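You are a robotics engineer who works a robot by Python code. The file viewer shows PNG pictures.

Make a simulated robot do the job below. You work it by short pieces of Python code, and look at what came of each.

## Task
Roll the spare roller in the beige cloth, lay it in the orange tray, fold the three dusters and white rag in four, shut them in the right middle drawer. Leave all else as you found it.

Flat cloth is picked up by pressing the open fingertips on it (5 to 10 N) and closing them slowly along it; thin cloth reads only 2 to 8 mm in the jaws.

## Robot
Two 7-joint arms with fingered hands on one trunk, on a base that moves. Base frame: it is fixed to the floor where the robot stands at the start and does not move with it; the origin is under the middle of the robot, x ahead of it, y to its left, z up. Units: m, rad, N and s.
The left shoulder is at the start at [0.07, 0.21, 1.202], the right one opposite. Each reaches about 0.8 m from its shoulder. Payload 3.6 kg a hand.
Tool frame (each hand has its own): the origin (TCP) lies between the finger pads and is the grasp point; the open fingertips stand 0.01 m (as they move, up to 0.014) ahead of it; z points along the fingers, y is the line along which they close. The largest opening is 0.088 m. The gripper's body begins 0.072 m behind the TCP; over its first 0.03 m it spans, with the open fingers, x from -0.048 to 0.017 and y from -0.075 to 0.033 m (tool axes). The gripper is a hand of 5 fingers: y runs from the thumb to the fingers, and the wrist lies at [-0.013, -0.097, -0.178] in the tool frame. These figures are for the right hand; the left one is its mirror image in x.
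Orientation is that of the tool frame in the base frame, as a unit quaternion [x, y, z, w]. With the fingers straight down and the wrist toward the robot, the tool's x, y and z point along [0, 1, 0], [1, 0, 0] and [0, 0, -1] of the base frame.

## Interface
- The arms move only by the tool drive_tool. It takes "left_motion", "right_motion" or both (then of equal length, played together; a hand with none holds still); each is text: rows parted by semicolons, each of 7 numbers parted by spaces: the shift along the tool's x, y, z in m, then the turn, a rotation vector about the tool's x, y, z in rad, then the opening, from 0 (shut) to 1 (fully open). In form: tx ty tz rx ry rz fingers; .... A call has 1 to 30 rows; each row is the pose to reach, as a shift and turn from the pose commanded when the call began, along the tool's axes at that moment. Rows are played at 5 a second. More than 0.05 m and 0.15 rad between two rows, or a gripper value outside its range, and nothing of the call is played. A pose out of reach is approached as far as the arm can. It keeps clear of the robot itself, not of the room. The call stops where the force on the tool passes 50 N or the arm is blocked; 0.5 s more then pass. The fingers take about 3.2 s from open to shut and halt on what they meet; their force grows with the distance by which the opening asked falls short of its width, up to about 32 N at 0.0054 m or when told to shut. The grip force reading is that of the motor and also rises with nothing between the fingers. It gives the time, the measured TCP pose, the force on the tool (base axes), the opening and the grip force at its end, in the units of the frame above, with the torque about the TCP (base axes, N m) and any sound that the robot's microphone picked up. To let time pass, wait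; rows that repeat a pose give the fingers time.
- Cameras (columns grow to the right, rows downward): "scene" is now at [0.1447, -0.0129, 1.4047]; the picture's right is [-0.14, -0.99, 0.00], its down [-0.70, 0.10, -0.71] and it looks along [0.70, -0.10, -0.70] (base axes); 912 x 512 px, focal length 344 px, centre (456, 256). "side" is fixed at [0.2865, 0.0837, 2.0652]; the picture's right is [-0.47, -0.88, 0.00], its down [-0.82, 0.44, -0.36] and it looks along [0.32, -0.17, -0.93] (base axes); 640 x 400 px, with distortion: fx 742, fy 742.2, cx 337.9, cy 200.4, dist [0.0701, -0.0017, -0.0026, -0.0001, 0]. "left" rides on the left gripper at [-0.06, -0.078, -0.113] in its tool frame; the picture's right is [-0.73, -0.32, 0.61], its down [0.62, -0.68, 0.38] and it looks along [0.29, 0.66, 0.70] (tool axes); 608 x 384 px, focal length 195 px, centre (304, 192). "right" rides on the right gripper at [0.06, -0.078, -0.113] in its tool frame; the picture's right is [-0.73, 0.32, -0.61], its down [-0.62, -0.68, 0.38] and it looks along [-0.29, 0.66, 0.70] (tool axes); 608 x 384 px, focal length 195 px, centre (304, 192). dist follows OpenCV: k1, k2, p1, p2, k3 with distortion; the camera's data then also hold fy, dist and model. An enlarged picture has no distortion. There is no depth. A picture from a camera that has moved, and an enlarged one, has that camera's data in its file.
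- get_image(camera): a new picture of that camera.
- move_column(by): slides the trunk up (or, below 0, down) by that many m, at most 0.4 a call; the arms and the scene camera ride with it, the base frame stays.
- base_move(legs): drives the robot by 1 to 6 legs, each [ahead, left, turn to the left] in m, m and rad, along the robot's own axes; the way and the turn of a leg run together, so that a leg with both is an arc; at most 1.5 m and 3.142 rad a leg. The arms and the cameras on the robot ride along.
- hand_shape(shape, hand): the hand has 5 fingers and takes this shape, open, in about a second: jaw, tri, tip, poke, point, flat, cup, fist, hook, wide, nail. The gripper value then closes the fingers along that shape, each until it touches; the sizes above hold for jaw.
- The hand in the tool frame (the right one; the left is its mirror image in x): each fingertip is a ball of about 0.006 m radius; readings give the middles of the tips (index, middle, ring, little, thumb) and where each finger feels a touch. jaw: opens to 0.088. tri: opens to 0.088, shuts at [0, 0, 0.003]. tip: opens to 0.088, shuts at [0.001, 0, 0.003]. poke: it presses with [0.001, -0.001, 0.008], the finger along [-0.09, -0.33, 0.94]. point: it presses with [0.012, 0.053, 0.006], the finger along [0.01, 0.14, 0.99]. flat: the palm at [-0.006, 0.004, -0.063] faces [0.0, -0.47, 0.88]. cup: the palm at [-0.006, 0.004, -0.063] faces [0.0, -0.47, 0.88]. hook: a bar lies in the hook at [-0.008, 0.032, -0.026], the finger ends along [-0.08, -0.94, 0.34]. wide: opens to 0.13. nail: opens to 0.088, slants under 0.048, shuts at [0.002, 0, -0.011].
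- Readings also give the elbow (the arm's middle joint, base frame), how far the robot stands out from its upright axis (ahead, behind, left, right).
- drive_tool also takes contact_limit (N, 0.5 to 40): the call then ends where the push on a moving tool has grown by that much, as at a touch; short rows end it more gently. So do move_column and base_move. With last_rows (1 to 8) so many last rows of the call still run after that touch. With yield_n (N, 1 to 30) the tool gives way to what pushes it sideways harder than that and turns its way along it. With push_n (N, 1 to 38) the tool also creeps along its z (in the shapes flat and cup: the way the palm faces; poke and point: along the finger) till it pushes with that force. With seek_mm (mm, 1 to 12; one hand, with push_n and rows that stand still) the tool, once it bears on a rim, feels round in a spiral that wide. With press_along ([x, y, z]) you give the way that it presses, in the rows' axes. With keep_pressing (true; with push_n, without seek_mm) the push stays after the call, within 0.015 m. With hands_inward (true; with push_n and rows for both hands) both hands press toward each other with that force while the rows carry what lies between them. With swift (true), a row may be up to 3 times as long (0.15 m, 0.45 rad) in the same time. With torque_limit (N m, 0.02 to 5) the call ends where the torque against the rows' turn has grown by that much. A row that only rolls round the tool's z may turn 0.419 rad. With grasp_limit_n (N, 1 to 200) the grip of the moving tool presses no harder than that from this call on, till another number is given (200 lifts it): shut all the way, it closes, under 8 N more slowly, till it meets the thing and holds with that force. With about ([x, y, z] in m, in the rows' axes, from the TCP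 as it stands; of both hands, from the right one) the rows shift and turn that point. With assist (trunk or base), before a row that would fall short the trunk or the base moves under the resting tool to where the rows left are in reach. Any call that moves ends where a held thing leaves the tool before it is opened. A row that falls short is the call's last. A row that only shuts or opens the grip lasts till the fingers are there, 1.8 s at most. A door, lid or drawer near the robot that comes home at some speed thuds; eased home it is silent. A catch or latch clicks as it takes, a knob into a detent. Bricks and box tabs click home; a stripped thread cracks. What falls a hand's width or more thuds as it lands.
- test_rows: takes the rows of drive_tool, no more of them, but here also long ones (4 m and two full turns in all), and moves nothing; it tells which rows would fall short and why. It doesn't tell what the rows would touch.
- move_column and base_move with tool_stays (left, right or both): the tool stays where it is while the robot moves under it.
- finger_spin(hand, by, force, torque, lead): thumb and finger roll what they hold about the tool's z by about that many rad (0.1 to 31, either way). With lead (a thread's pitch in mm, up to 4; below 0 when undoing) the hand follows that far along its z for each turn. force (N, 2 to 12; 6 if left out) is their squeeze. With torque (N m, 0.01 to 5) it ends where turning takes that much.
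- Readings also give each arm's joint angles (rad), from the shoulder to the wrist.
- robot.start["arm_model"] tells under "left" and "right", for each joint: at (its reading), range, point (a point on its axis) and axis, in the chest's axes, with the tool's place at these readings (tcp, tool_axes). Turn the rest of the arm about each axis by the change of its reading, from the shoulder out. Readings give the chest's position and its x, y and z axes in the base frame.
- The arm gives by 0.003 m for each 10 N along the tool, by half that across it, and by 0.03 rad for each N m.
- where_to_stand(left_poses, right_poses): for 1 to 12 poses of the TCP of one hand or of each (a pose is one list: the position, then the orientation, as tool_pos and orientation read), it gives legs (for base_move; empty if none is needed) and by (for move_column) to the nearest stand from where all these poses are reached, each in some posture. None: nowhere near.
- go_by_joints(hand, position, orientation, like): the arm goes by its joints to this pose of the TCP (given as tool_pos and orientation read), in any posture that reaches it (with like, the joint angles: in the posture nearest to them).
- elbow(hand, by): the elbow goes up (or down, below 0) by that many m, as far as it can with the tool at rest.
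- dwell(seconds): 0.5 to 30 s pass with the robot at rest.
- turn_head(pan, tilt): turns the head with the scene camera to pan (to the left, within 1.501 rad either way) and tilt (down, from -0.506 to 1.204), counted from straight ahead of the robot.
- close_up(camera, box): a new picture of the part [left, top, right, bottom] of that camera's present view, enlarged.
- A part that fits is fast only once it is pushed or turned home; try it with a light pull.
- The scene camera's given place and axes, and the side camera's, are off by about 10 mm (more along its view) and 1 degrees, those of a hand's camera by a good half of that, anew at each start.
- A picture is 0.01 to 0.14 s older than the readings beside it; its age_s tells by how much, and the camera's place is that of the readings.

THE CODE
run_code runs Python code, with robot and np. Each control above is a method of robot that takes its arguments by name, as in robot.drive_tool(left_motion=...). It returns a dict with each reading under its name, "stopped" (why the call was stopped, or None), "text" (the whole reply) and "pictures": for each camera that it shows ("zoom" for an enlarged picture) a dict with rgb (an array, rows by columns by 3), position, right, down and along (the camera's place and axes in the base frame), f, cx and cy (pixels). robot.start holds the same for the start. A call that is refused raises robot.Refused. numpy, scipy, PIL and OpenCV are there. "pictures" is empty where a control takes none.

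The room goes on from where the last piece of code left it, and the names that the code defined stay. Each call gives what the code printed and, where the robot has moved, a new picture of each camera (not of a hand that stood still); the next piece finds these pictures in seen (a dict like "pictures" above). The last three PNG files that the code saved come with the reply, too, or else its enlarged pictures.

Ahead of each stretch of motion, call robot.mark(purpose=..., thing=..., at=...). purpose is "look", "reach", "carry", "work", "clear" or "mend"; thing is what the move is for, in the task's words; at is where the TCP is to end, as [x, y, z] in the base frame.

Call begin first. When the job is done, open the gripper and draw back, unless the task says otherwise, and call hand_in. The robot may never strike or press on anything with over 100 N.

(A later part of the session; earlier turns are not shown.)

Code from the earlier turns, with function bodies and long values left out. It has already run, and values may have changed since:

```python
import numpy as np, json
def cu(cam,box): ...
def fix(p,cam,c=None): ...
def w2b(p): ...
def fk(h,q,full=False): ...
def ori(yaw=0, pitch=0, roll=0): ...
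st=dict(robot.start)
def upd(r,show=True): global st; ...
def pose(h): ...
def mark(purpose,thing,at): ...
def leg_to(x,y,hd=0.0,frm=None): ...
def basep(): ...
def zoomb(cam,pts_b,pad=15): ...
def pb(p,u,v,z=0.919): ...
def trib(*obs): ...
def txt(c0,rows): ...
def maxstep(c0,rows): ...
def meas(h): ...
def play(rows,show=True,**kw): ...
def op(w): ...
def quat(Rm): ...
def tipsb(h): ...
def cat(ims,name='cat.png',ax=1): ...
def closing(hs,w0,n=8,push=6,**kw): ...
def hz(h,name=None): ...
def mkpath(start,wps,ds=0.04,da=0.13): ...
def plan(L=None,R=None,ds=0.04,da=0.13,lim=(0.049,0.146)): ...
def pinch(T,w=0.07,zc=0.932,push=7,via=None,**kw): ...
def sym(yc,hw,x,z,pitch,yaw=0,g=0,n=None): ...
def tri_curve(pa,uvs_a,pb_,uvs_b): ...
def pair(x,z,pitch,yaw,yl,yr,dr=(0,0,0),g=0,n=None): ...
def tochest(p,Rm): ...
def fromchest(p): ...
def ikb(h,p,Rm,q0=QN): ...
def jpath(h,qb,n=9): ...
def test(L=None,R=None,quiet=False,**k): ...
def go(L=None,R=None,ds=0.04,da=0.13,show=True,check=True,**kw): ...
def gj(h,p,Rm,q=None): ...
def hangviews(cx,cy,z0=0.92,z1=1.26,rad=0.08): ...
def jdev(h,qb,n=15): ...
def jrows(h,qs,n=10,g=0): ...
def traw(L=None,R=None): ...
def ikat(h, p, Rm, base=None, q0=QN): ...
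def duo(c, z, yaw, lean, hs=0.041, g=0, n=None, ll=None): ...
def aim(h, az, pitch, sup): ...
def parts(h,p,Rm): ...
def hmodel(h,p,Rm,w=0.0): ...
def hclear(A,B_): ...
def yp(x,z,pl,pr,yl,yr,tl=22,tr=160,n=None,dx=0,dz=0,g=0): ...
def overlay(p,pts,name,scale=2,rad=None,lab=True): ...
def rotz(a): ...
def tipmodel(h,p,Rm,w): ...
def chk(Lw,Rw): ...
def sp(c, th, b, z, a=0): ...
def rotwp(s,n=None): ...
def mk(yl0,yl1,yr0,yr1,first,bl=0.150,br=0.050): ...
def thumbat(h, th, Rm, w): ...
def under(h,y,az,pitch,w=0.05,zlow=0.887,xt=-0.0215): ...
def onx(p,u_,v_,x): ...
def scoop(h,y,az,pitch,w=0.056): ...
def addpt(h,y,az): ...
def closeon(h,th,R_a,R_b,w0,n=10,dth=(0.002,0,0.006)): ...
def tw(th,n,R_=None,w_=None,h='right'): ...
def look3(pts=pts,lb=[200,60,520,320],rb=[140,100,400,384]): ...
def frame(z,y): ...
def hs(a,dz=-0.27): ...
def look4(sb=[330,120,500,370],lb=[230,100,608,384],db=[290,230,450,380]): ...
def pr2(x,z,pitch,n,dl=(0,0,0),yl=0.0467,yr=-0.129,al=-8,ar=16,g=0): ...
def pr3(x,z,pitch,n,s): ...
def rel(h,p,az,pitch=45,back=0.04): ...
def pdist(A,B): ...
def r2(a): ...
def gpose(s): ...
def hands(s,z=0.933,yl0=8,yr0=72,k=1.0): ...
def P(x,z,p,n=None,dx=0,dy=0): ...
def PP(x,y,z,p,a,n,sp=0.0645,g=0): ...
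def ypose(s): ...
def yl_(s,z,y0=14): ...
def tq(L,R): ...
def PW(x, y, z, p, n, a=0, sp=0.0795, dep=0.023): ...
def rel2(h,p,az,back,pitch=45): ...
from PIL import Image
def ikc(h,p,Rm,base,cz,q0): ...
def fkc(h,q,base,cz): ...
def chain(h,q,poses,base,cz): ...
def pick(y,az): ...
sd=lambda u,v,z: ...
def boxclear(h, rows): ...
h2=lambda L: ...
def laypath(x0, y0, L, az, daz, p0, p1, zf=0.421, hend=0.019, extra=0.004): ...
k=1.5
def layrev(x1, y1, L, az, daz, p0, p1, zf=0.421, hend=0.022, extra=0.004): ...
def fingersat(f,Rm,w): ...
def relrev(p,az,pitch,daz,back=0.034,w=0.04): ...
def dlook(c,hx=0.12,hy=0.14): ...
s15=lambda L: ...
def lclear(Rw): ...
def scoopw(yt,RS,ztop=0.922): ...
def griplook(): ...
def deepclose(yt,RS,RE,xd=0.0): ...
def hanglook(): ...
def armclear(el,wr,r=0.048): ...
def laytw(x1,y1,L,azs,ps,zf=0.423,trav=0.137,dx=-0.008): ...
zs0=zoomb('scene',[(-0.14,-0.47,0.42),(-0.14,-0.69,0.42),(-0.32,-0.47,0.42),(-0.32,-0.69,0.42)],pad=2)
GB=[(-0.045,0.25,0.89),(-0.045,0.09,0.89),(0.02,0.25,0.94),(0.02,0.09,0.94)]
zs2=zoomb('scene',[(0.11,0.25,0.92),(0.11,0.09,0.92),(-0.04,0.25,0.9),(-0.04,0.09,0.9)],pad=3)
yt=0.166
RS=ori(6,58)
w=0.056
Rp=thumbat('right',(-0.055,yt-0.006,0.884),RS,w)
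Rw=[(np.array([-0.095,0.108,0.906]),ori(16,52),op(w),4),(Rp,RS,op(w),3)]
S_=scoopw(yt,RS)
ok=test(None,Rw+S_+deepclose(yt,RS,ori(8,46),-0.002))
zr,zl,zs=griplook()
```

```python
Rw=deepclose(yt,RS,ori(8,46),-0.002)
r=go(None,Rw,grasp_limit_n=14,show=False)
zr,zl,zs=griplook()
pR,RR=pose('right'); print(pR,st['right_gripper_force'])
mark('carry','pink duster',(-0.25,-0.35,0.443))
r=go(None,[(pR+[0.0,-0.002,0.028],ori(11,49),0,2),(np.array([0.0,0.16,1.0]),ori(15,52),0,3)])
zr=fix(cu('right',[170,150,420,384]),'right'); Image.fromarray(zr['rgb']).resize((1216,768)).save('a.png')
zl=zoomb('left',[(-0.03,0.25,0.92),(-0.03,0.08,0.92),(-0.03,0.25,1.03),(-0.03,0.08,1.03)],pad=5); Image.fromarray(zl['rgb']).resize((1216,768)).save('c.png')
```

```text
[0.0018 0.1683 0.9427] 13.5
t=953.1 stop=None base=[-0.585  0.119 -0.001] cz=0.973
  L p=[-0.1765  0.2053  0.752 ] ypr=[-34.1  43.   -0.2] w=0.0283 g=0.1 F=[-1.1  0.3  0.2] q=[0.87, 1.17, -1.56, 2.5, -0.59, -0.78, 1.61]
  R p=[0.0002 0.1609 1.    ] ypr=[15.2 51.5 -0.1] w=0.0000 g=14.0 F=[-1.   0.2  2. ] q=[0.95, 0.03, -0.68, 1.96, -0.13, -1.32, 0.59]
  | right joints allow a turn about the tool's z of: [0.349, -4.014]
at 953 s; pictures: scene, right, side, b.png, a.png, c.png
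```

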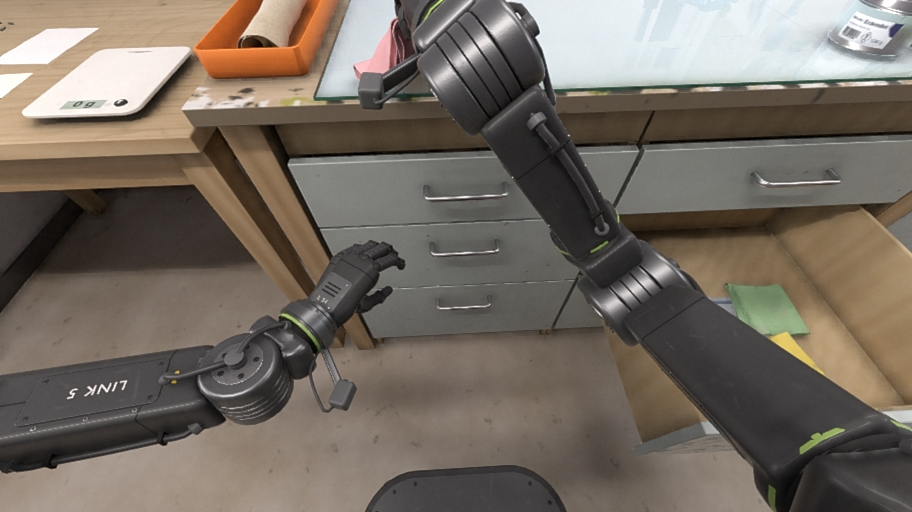

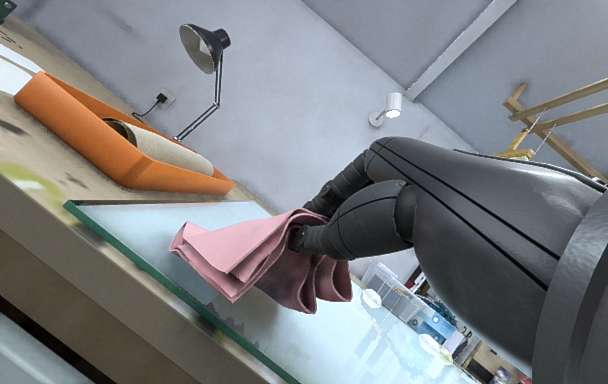

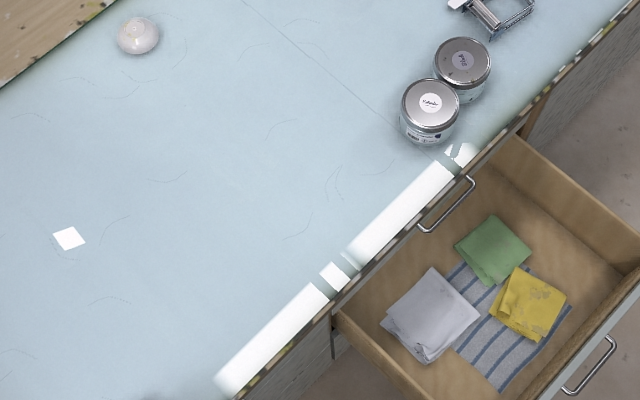

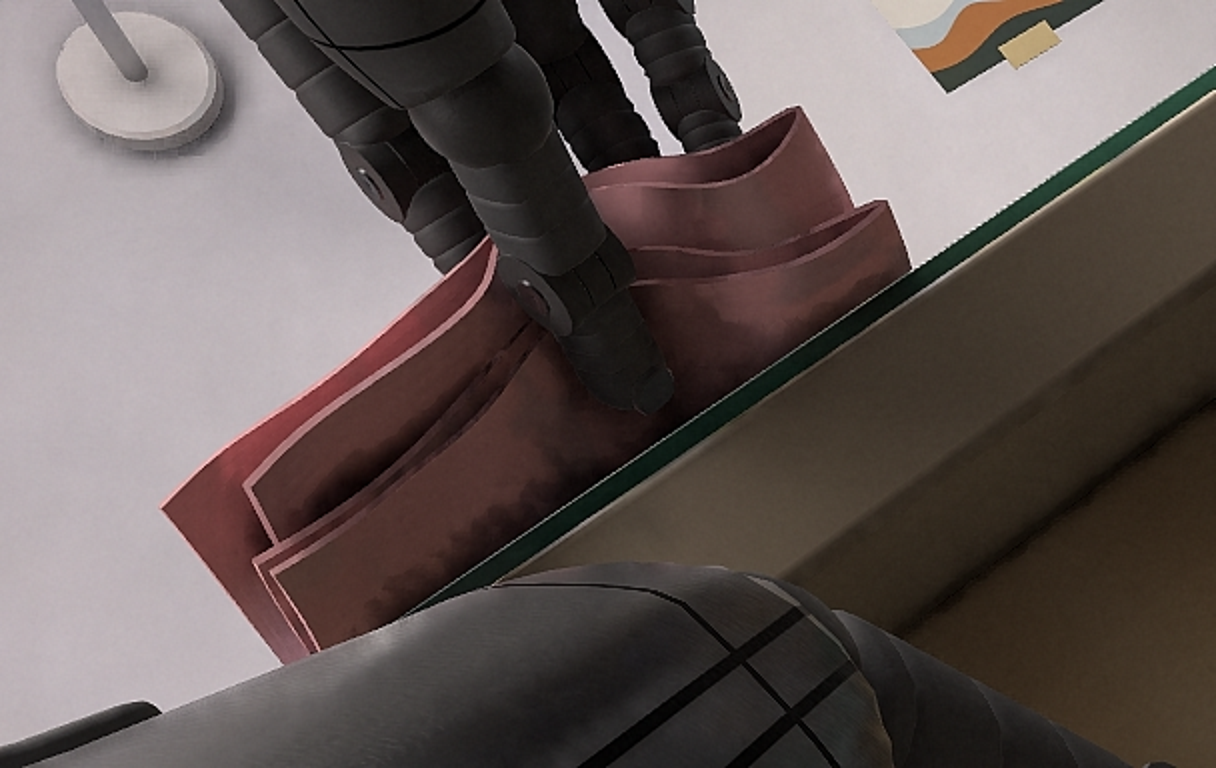

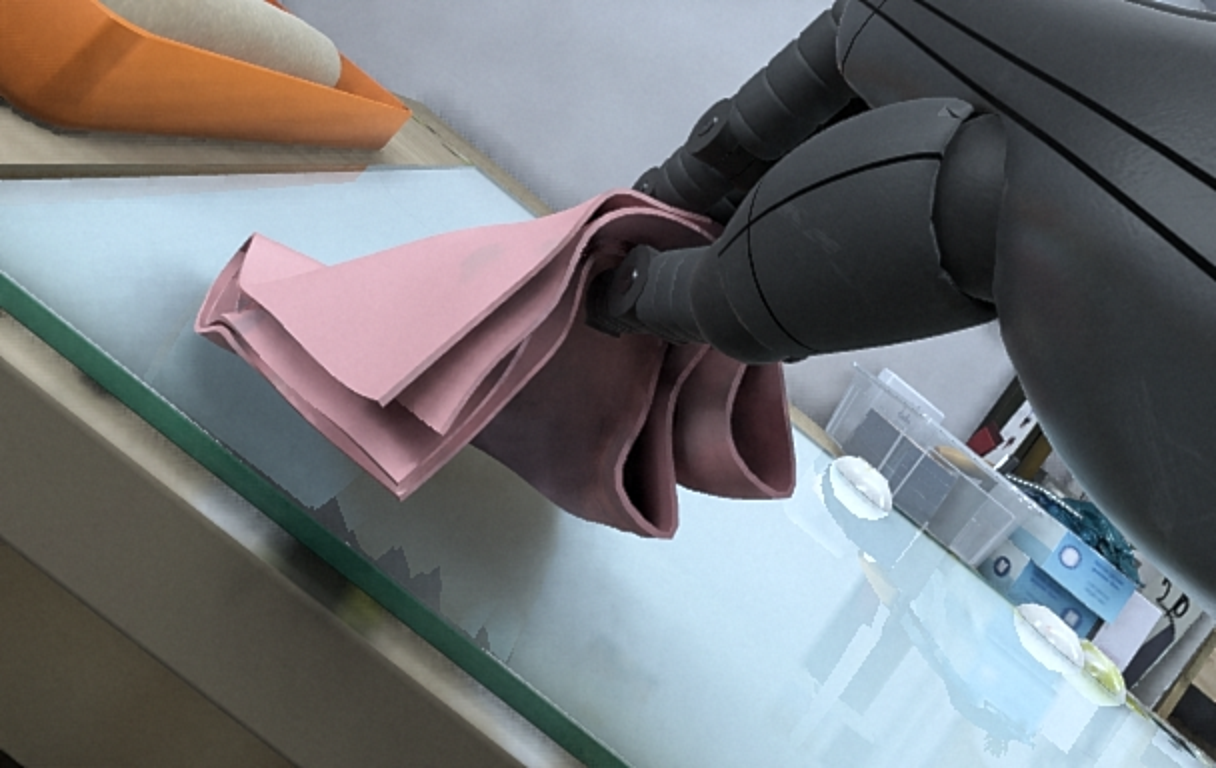

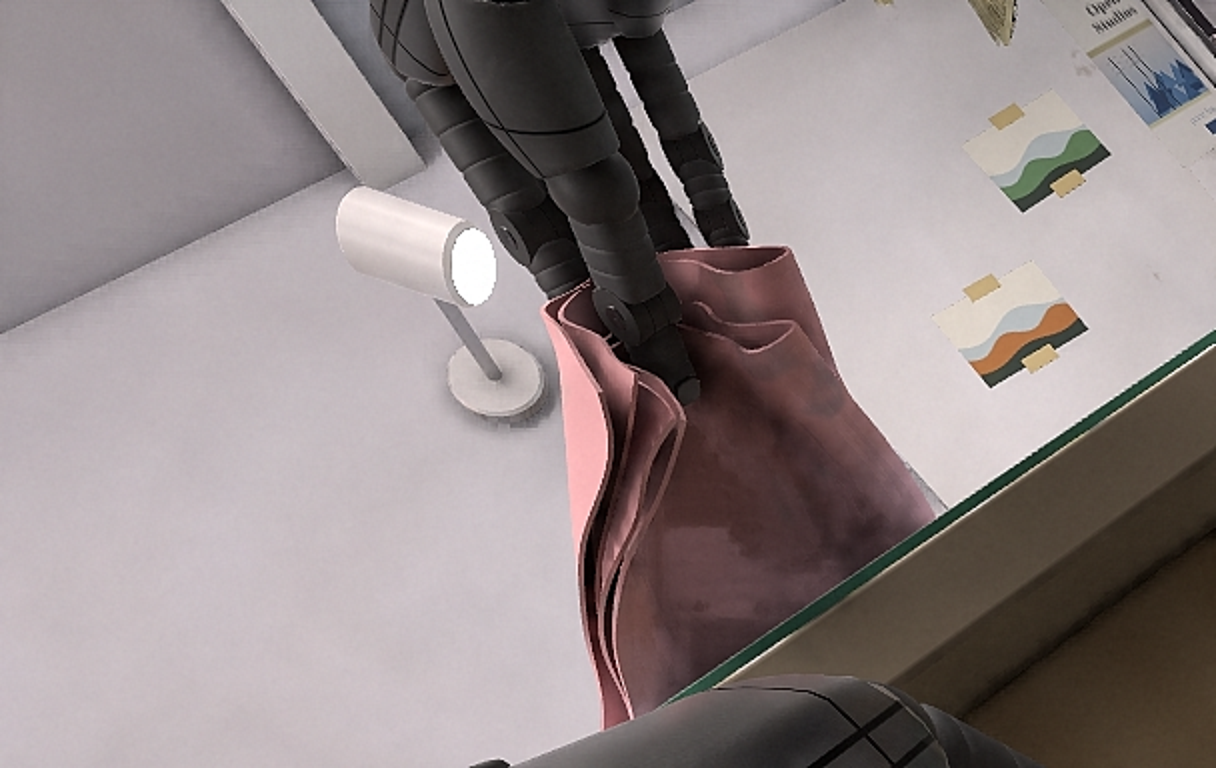

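```python
CA=[(np.array([-0.02,0.146,1.028]),ori(20,51),0,2),(np.array([-0.085,0.05,1.012]),ori(35,44),0,4),(np.array([-0.125,-0.08,0.92]),ori(50,28),0,5)]
mark('carry','pink duster',(-0.25,-0.35,0.443))
r=go(None,CA,show=False)
upd(robot.base_move(legs=[leg_to(-0.585,-0.03)]))
CB=[(np.array([-0.175,-0.33,0.79]),ori(68,8),0,4),(np.array([-0.225,-0.42,0.68]),ori(82,-12),0,4)]
P_=laytw(-0.25,-0.345,0.105,(88,84),(-20,-29),trav=0.115)
print(test(None,CB+[P_[0][:3]+(4,)]+P_[1:]))
r=go(None,CB)
zs,zl,zr=hanglook(); zd=zoomb('side',[pose('right')[0]+d for d in ([-0.1,-0.05,-0.12],[0.1,0.05,-0.12],[0.1,-0.05,0],[-0.1,0.05,0])]); Image.fromarray(zd['rgb']).save('c.png')
```

```text
t=958.8 stop=None base=[-0.585 -0.031  0.   ] cz=0.973
  L p=[-0.1767  0.0567  0.7521] ypr=[-34.2  42.9   0. ] w=0.0283 g=0.0 F=[-0.8 -0.1 -0.2] q=[0.87, 1.17, -1.56, 2.5, -0.58, -0.78, 1.61]
  R p=[-0.1236 -0.2284  0.9185] ypr=[50.3 28.4 -0.2] w=0.0000 g=14.4 F=[-1.4  1.   1.4] q=[0.61, 1.23, -0.25, 2.2, 1.67, -0.91, -0.12]
23 rows: every row is in reach
True
t=961.4 stop=None base=[-0.585 -0.031  0.001] cz=0.973
  L p=[-0.1766  0.0568  0.7521] ypr=[-34.   42.9  -0.2] w=0.0283 g=0.2 F=[-0.9  0.2 -0.2] q=[0.87, 1.17, -1.56, 2.5, -0.59, -0.78, 1.61]
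  R p=[-0.2255 -0.4199  0.6798] ypr=[ 82.1 -12.2   0.1] w=0.0000 g=14.3 F=[-0.4 -1.2  0.1] q=[-0.33, 1.43, 0.12, 1.92, 1.78, -1.23, -1.2]
  | right joints allow a turn about the tool's z of: [1.745, -0.175]
[-0.502 -0.545  0.927]
at 963 s; pictures: scene, right, left, side, a.png, b.png, c.png
```

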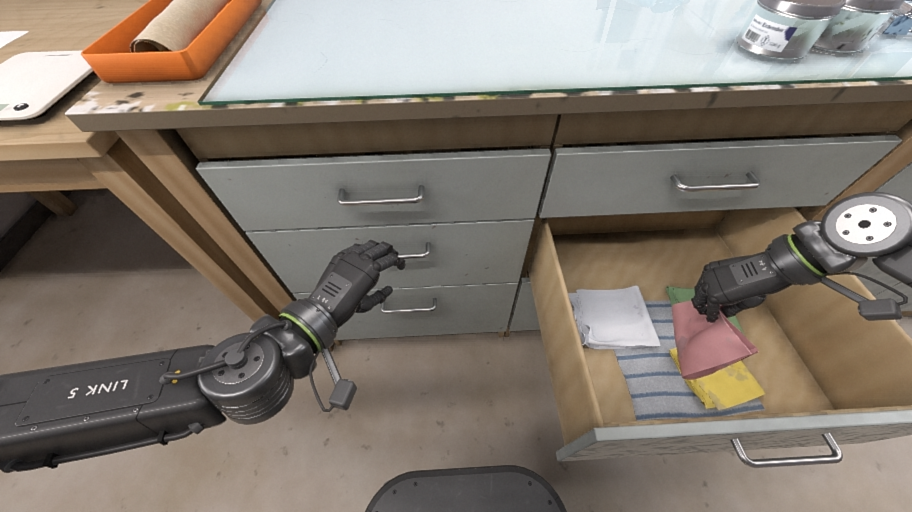

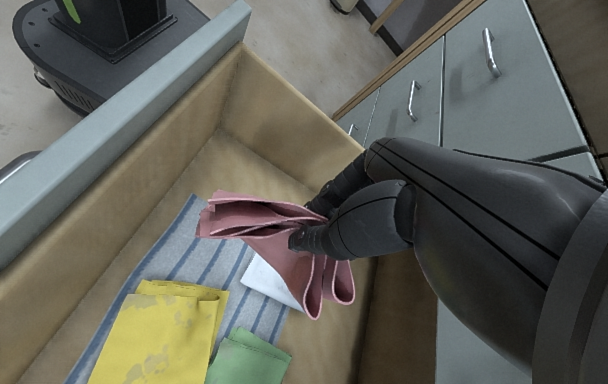

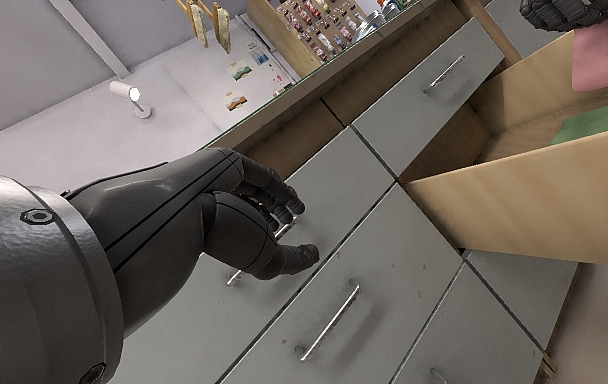

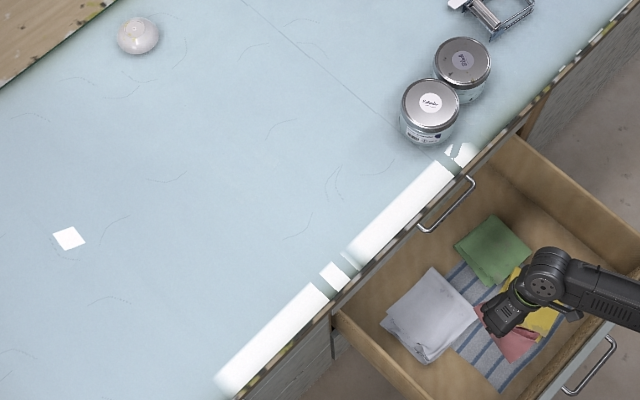

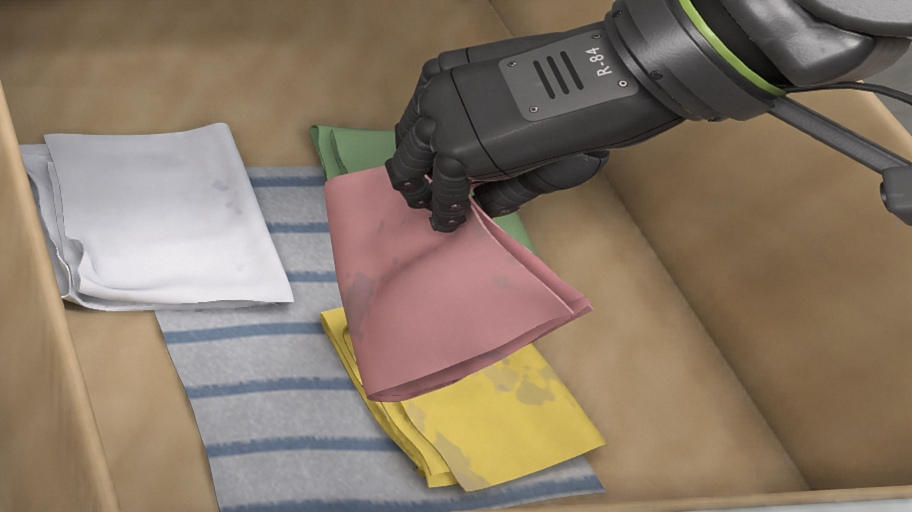

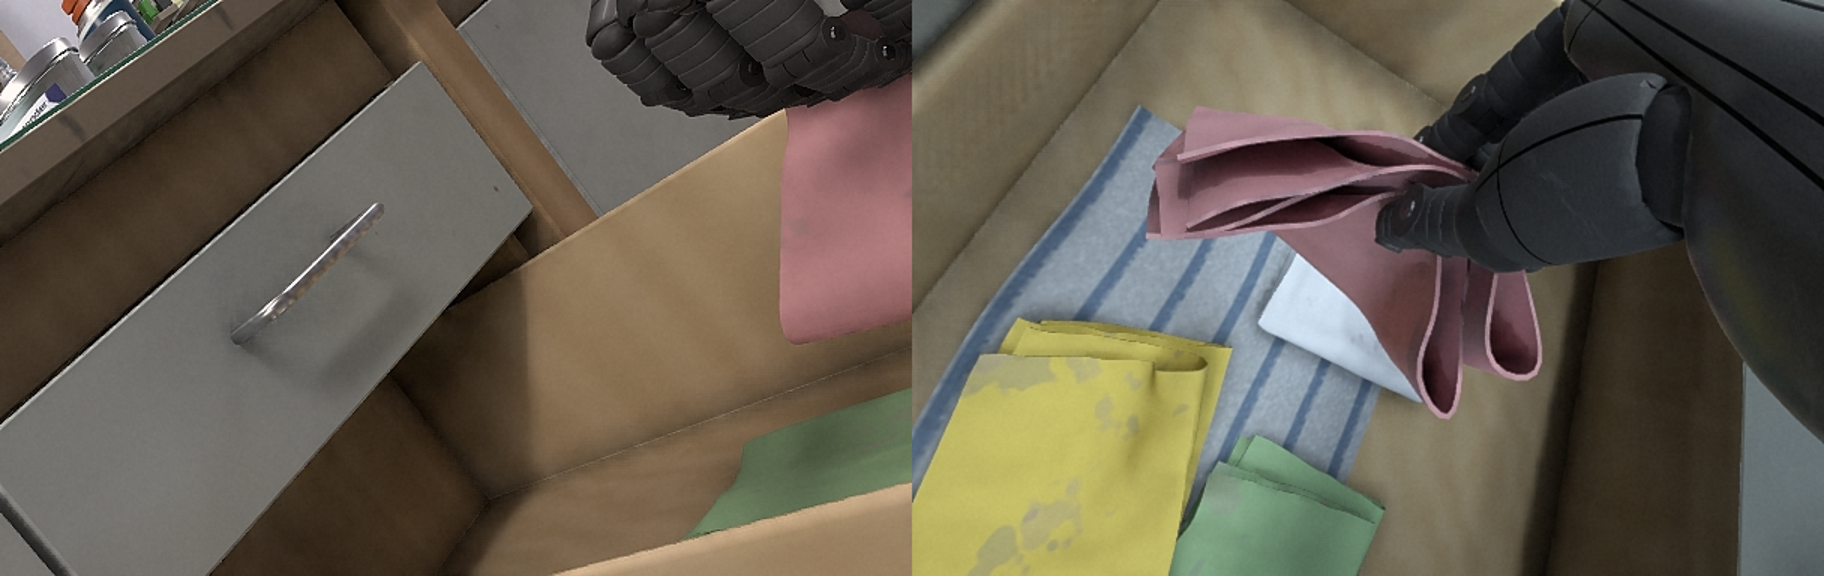

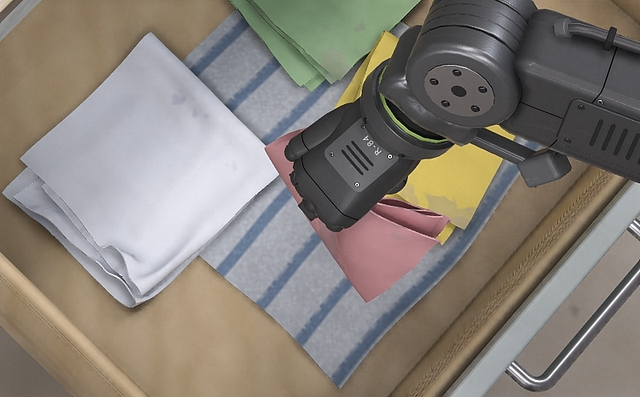

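```python
print('far',trib((zs,327,183),(zl,790/k,342/k),(zd,264,146)),'near',trib((zs,372,400),(zd,366,302)),trib((zs,372,400),(zr,(1196-912)/k,108/k)))
print('open corner',trib((zs,592,308),(zr,(1147-912)/k,237/k)))
print(pose('right')[0])
print('white near edge',[pb(zs,u,v,0.428).round(3) for u,v in [(70,303),(110,310),(200,308),(293,302)]])
print('yellow open edge',[pb(zs,u,v,0.428).round(3) for u,v in [(321,312),(370,410),(428,487)]])
```

```text
far (array([-0.1588, -0.4307,  0.5858]), [0.0005, 0.0003, 0.0002]) near (array([-0.2863, -0.3995,  0.5807]), [0.0038, 0.0038]) (array([-0.2885, -0.4008,  0.5827]), [0.001, 0.001])
open corner (array([-0.2816, -0.4554,  0.6857]), [0.0008, 0.0008])
[-0.2255 -0.4199  0.6798]
white near edge [array([-0.167, -0.314,  0.428]), array([-0.174, -0.342,  0.428]), array([-0.176, -0.408,  0.428]), array([-0.176, -0.478,  0.428])]
yellow open edge [array([-0.184, -0.495,  0.428]), array([-0.255, -0.5  ,  0.428]), array([-0.306, -0.515,  0.428])]
at 963 s; pictures: none, as the robot has not moved
```

```python
Lp=0.097; x1,y1,trav=-0.252,-0.352,0.107
S=[(-0.008,Lp+0.028,0,5),(0.012,Lp-0.004,0.1,2),(0.042,Lp-0.018,0.35,2),(0.67*trav,0.58*Lp,0.65,2),(0.88*trav,0.36*Lp,0.9,2),(trav,0.021,1,3)]
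P_=[(np.array([x1+0.004*(1-s/trav),y1-trav+s,0.423+h]),ori(90-2*k_,-20-9*k_,3),0,n) for s,h,k_,n in S]
print(min(boxclear('right',plan(None,P_)['right'])),test(None,P_))
r=go(None,P_[:1],show=False)
el=w2b(st['right_elbow']); print(el.round(3),armclear(el,fromchest(fk('right',st['right_joint angles'],True)[2][5])))
s,q=chain('right',np.array(st['right_joint angles']),[w_[:2] for w_ in P_],basep()[:2],0.974); T_,el,wr=fkc('right',q,basep()[:2],0.974); print(s,q.round(2),el.round(2),wr.round(2),armclear(el,wr))
r=go(None,P_[1:4],show=False)
el=w2b(st['right_elbow']); c=armclear(el,fromchest(fk('right',st['right_joint angles'],True)[2][5])); print(el.round(3),c)
assert c>0.045
r=go(None,P_[4:])
zs,zd,zr=dlook((-0.23,-0.39)); el=w2b(st['right_elbow']); print(el.round(3),armclear(el,fromchest(fk('right',st['right_joint angles'],True)[2][5])))
```

```text
16 rows: every row is in reach
(0.017, 1) True
[-0.495 -0.526  0.86 ] 0.108
0/0.30 [ 0.54  1.03 -1.32  1.64  1.12 -0.92 -0.87] [-0.42 -0.49  0.82] [-0.23 -0.35  0.65] 0.049
[-0.485 -0.488  0.793] 0.047
t=967.6 stop=None base=[-0.585 -0.03   0.001] cz=0.973
  L p=[-0.1766  0.0571  0.7521] ypr=[-34.   42.9  -0.2] w=0.0283 g=0.0 F=[-1.3 -0.   0. ] q=[0.87, 1.17, -1.56, 2.5, -0.58, -0.78, 1.61]
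  R p=[-0.2525 -0.3522  0.444 ] ypr=[ 87.8 -29.1   3. ] w=0.0000 g=14.1 F=[ 0.  -2.2 -0.2] q=[0.07, 0.86, -0.63, 1.66, 0.91, -1.2, -1.06]
  | right joints allow a turn about the tool's z of: [2.618, -1.92]
[-0.477 -0.461  0.762] 0.017
at 968 s; pictures: scene, right, side, a.png, b.png, c.png
```

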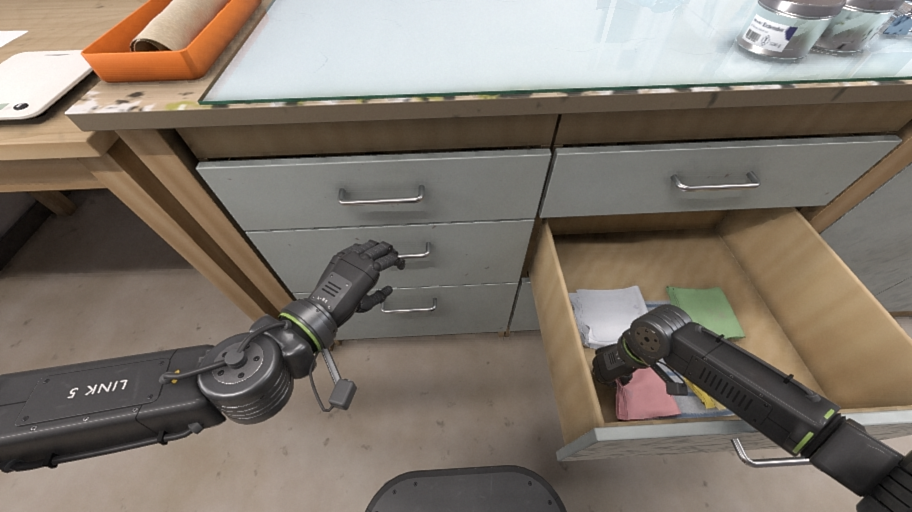

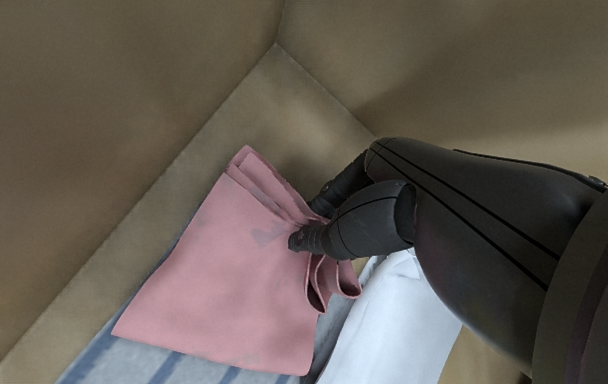

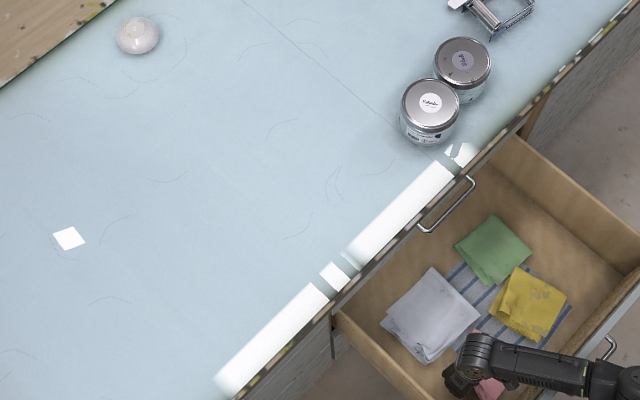

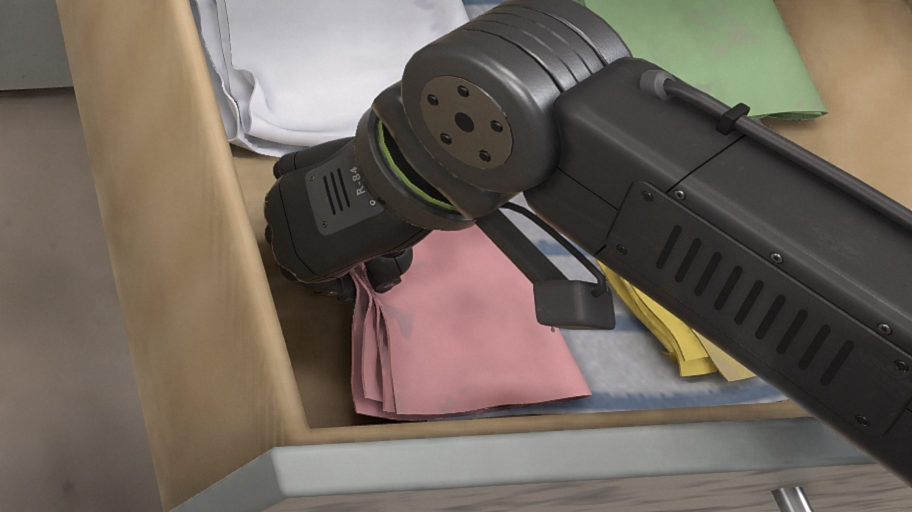

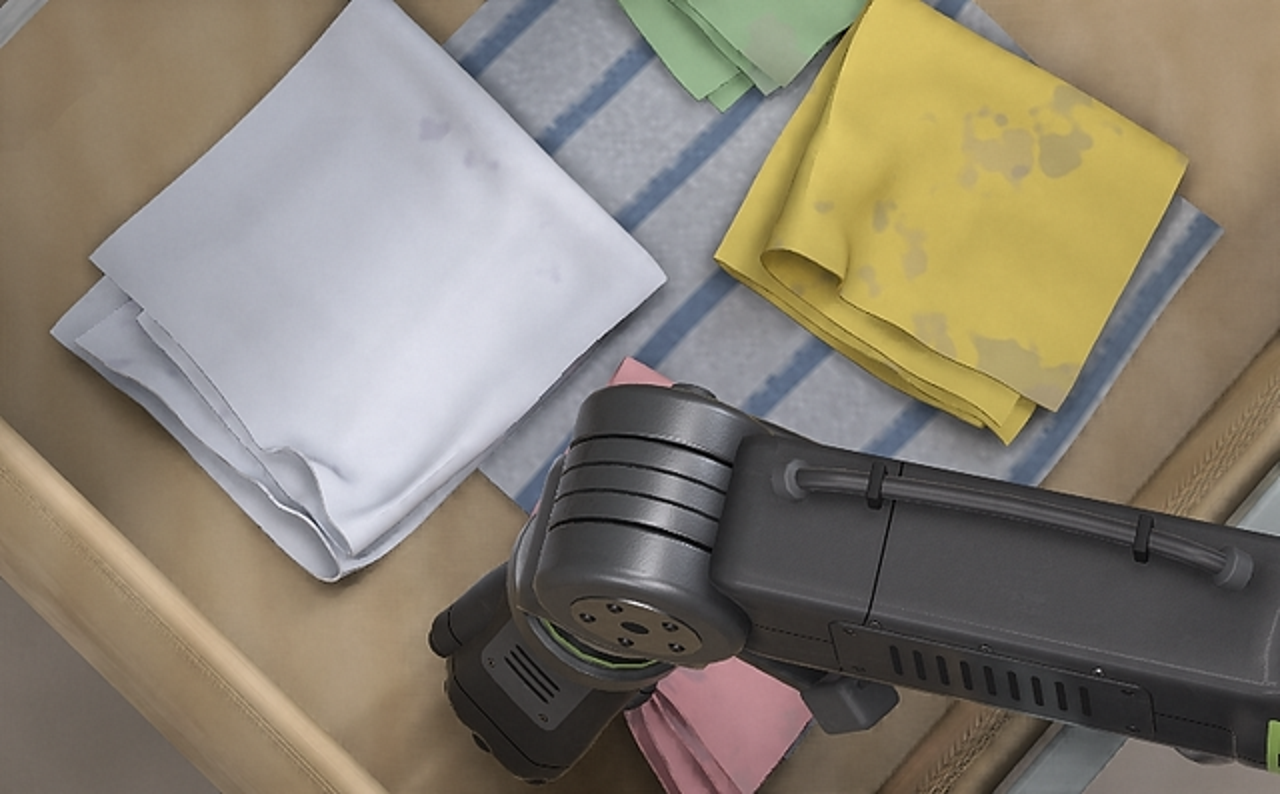

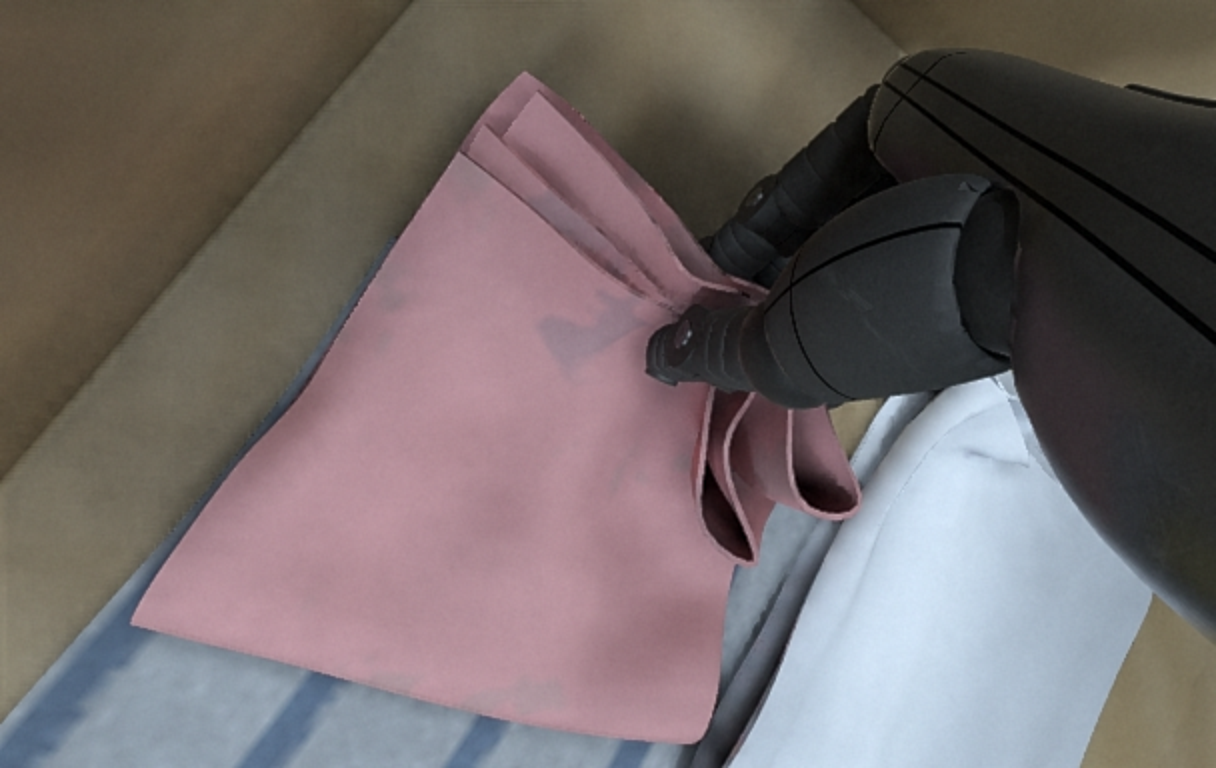

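```python
pR,RR=pose('right'); f0=pR+RR@np.array([0,0.006,0.003]); d=np.array([0.05,1,0])
Rw=[(fingersat(f0+d*0.006+[0,0,0.001],RR,0.024),RR,op(0.024),4),(fingersat(f0+d*0.036+[0,0,0.004],RR,0.04),RR,op(0.04),3),(fingersat(f0+d*0.037+[0,0,0.045],RR,0.04),RR,op(0.04),2),(np.array([-0.243,-0.35,0.60]),ori(76,-16),op(0.04),3),(np.array([-0.27,-0.40,0.70]),ori(52,2),op(0.036),4)]
print(min(boxclear('right',plan(None,Rw)['right'])))
mark('clear','pink duster',Rw[-1][0])
r=go(None,Rw)
AB=[(0.0,-0.28,0.42),(0.0,-0.70,0.42),(-0.34,-0.28,0.42),(-0.34,-0.70,0.42)]
zs=zoomb('scene',AB,pad=3); Image.fromarray(zs['rgb']).resize((1368,768)).save('a.png')
zd=zoomb('side',AB,pad=3); Image.fromarray(zd['rgb']).resize((1280,794)).save('b.png')
zr=zoomb('right',AB,pad=3); Image.fromarray(zr['rgb']).resize((1216,768)).save('c.png')
```

```text
(0.016, 1)
t=971.6 stop=None base=[-0.586 -0.031  0.001] cz=0.972
  L p=[-0.1764  0.0569  0.7519] ypr=[-34.   42.9  -0.2] w=0.0283 g=0.1 F=[-1.   0.  -0.6] q=[0.87, 1.17, -1.56, 2.5, -0.58, -0.78, 1.61]
  R p=[-0.2694 -0.4     0.7002] ypr=[52.2  1.9 -0.1] w=0.0372 g=0.0 F=[-0.8  0.  -0.4] q=[0.42, 1.97, -1.07, 2.18, 2.48, -0.44, -1.36]
  | right joints allow a turn about the tool's z of: [0.873, -1.047]
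at 972 s; pictures: scene, right, side, a.png, b.png, c.png
```

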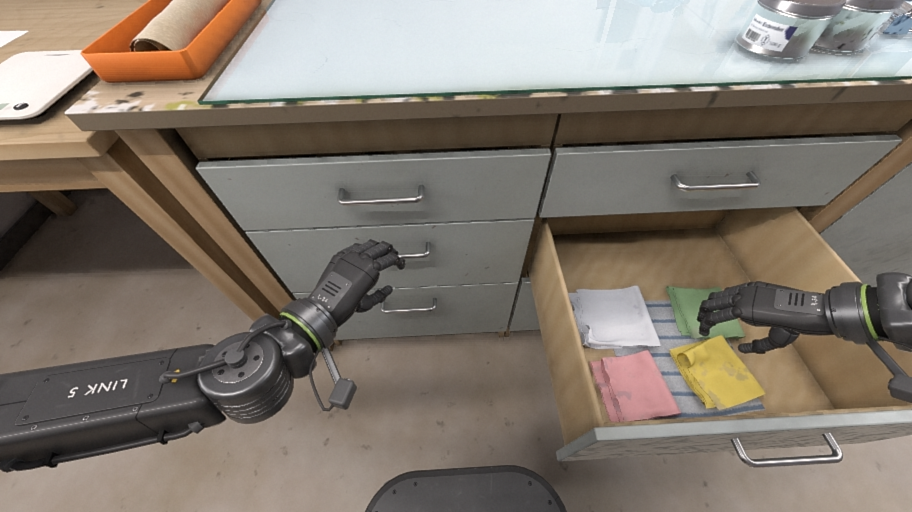

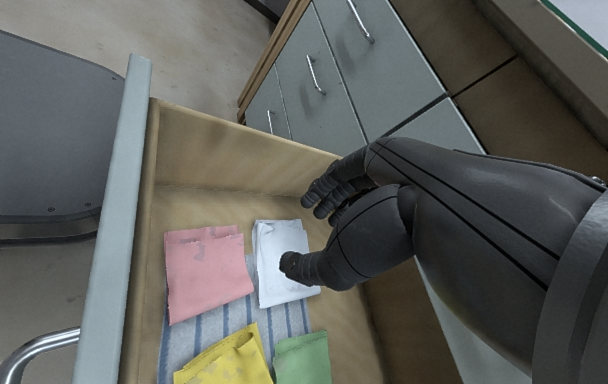

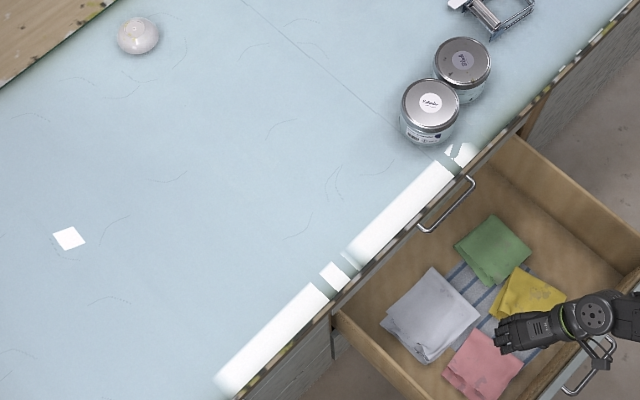

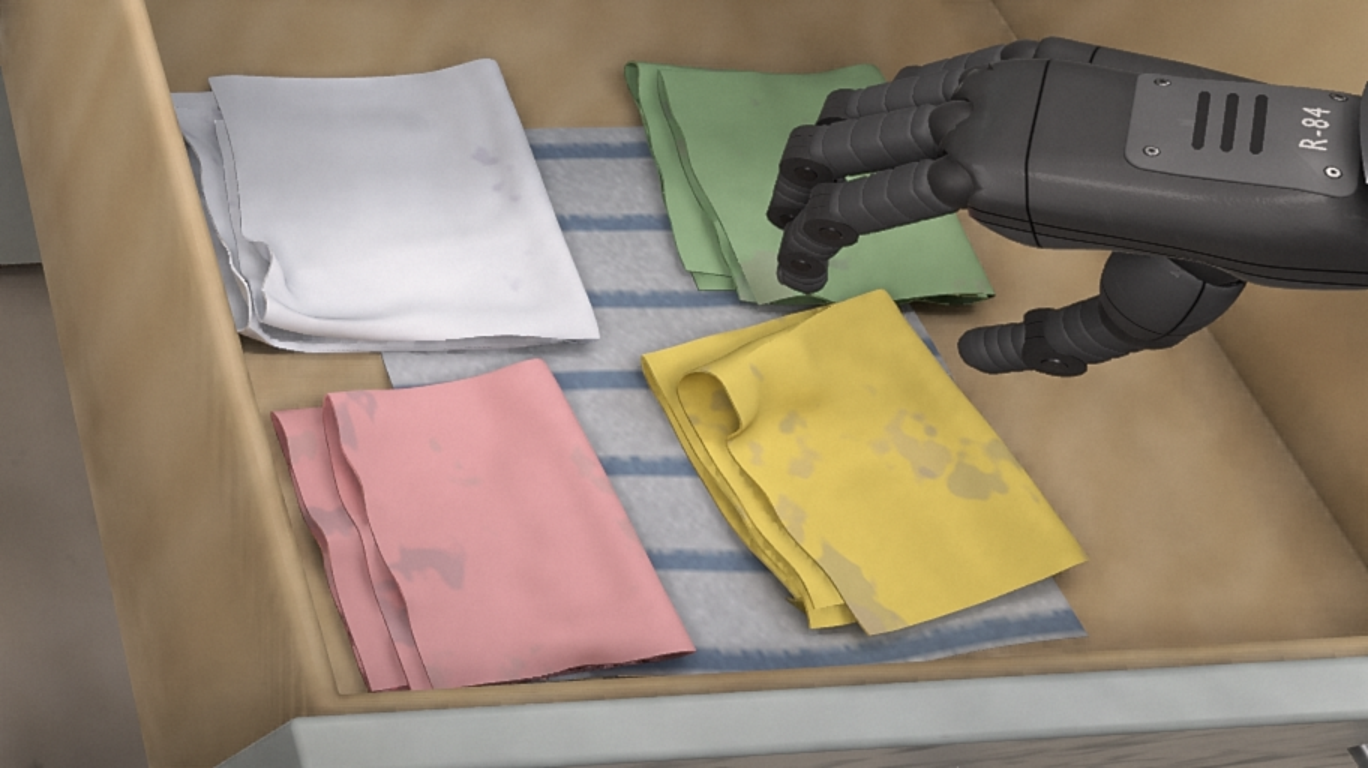

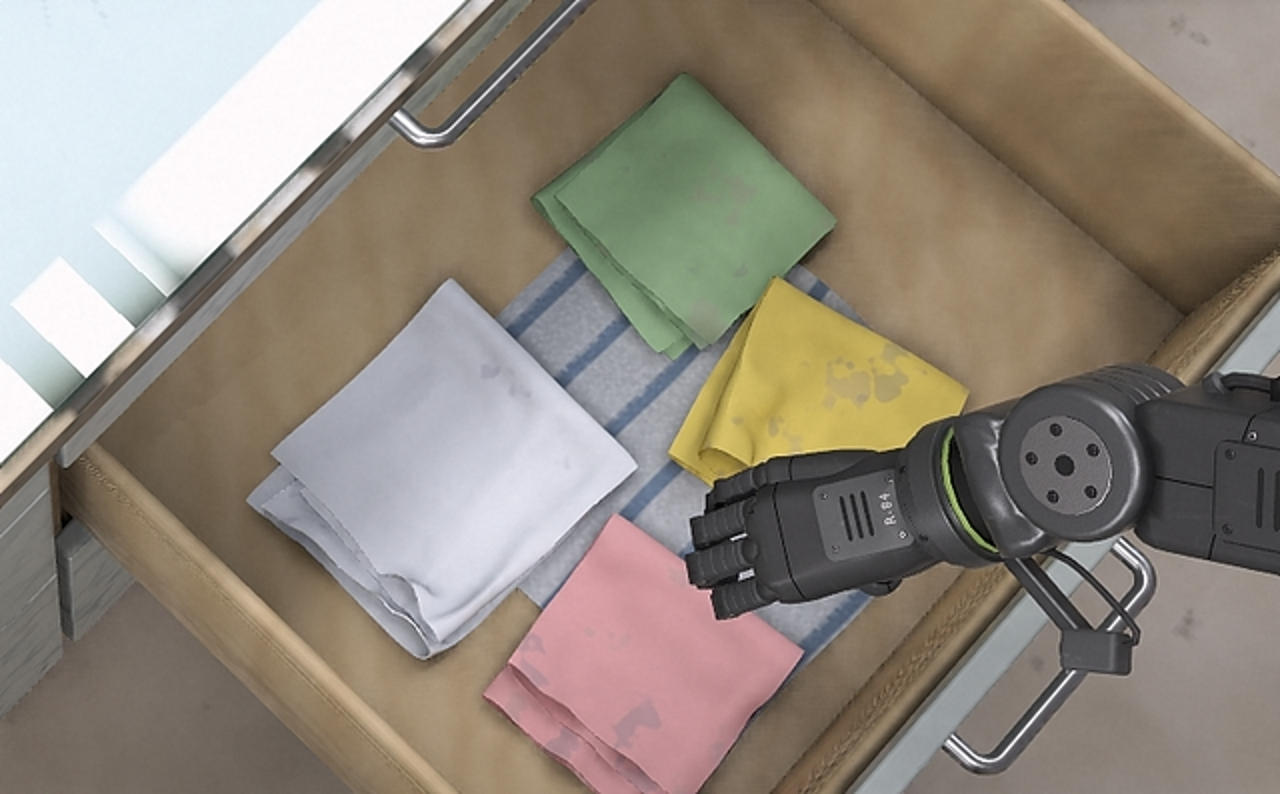

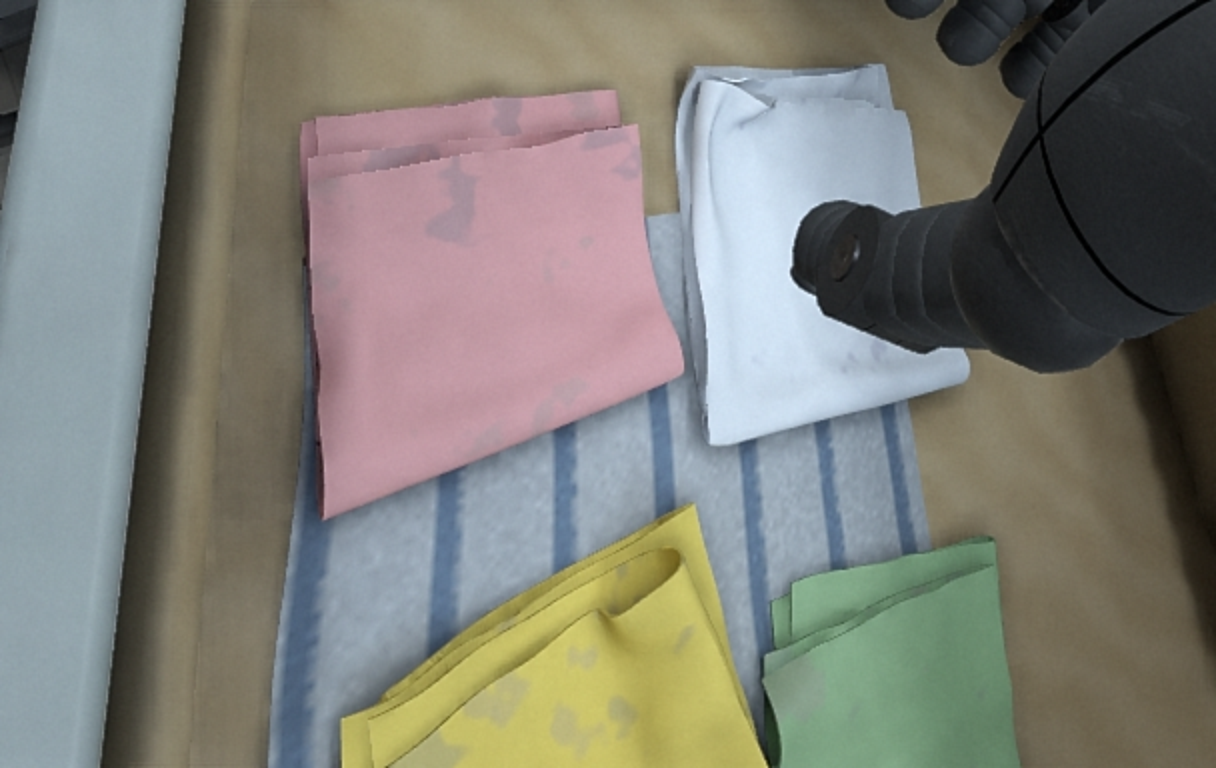

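```python
HP=[(-0.4105,-0.45,0.576),(-0.4105,-0.506,0.576),(-0.4105,-0.56,0.576),(-0.378,-0.436,0.575),(-0.378,-0.5765,0.575)]
hs_=zoomb('scene',HP,pad=15); overlay(hs_,HP,'a.png',1); hd_=zoomb('side',HP,pad=12); overlay(hd_,HP,'b.png',1)
Rh=ori(0,35); BAR=np.array([-0.4105,-0.492,0.576]); GR=BAR+0.004*Rh[:,2]; pre=BAR-0.04*Rh[:,2]
AP=[(np.array([-0.395,-0.46,0.69]),ori(22,22),op(0.028),5),(pre,Rh,op(0.024),4)]
print(min(boxclear('right',plan(None,AP)['right'])))
print(test(None,AP+[(GR,Rh,op(0.022),3),(GR+[0.403,0,0],Rh,0,14)]))
```

```text
(0.025, 0)
26 rows: right hand would fall short: row 6, 7, 8, 9, 10, 11, 12, 13, 14, 15, 16, 17, 18, 19, 20, 21, 22, 23, 24, 25, 26 (row 6: joint 2, 5 at its end (1 is at the shoulder); short by 0.008 m and 0.052 rad; another posture of the arm reaches the last pose; with assist the robot looks for a place from which the rows are in reach)
False
at 972 s; pictures: scene, side, a.png, b.png
```

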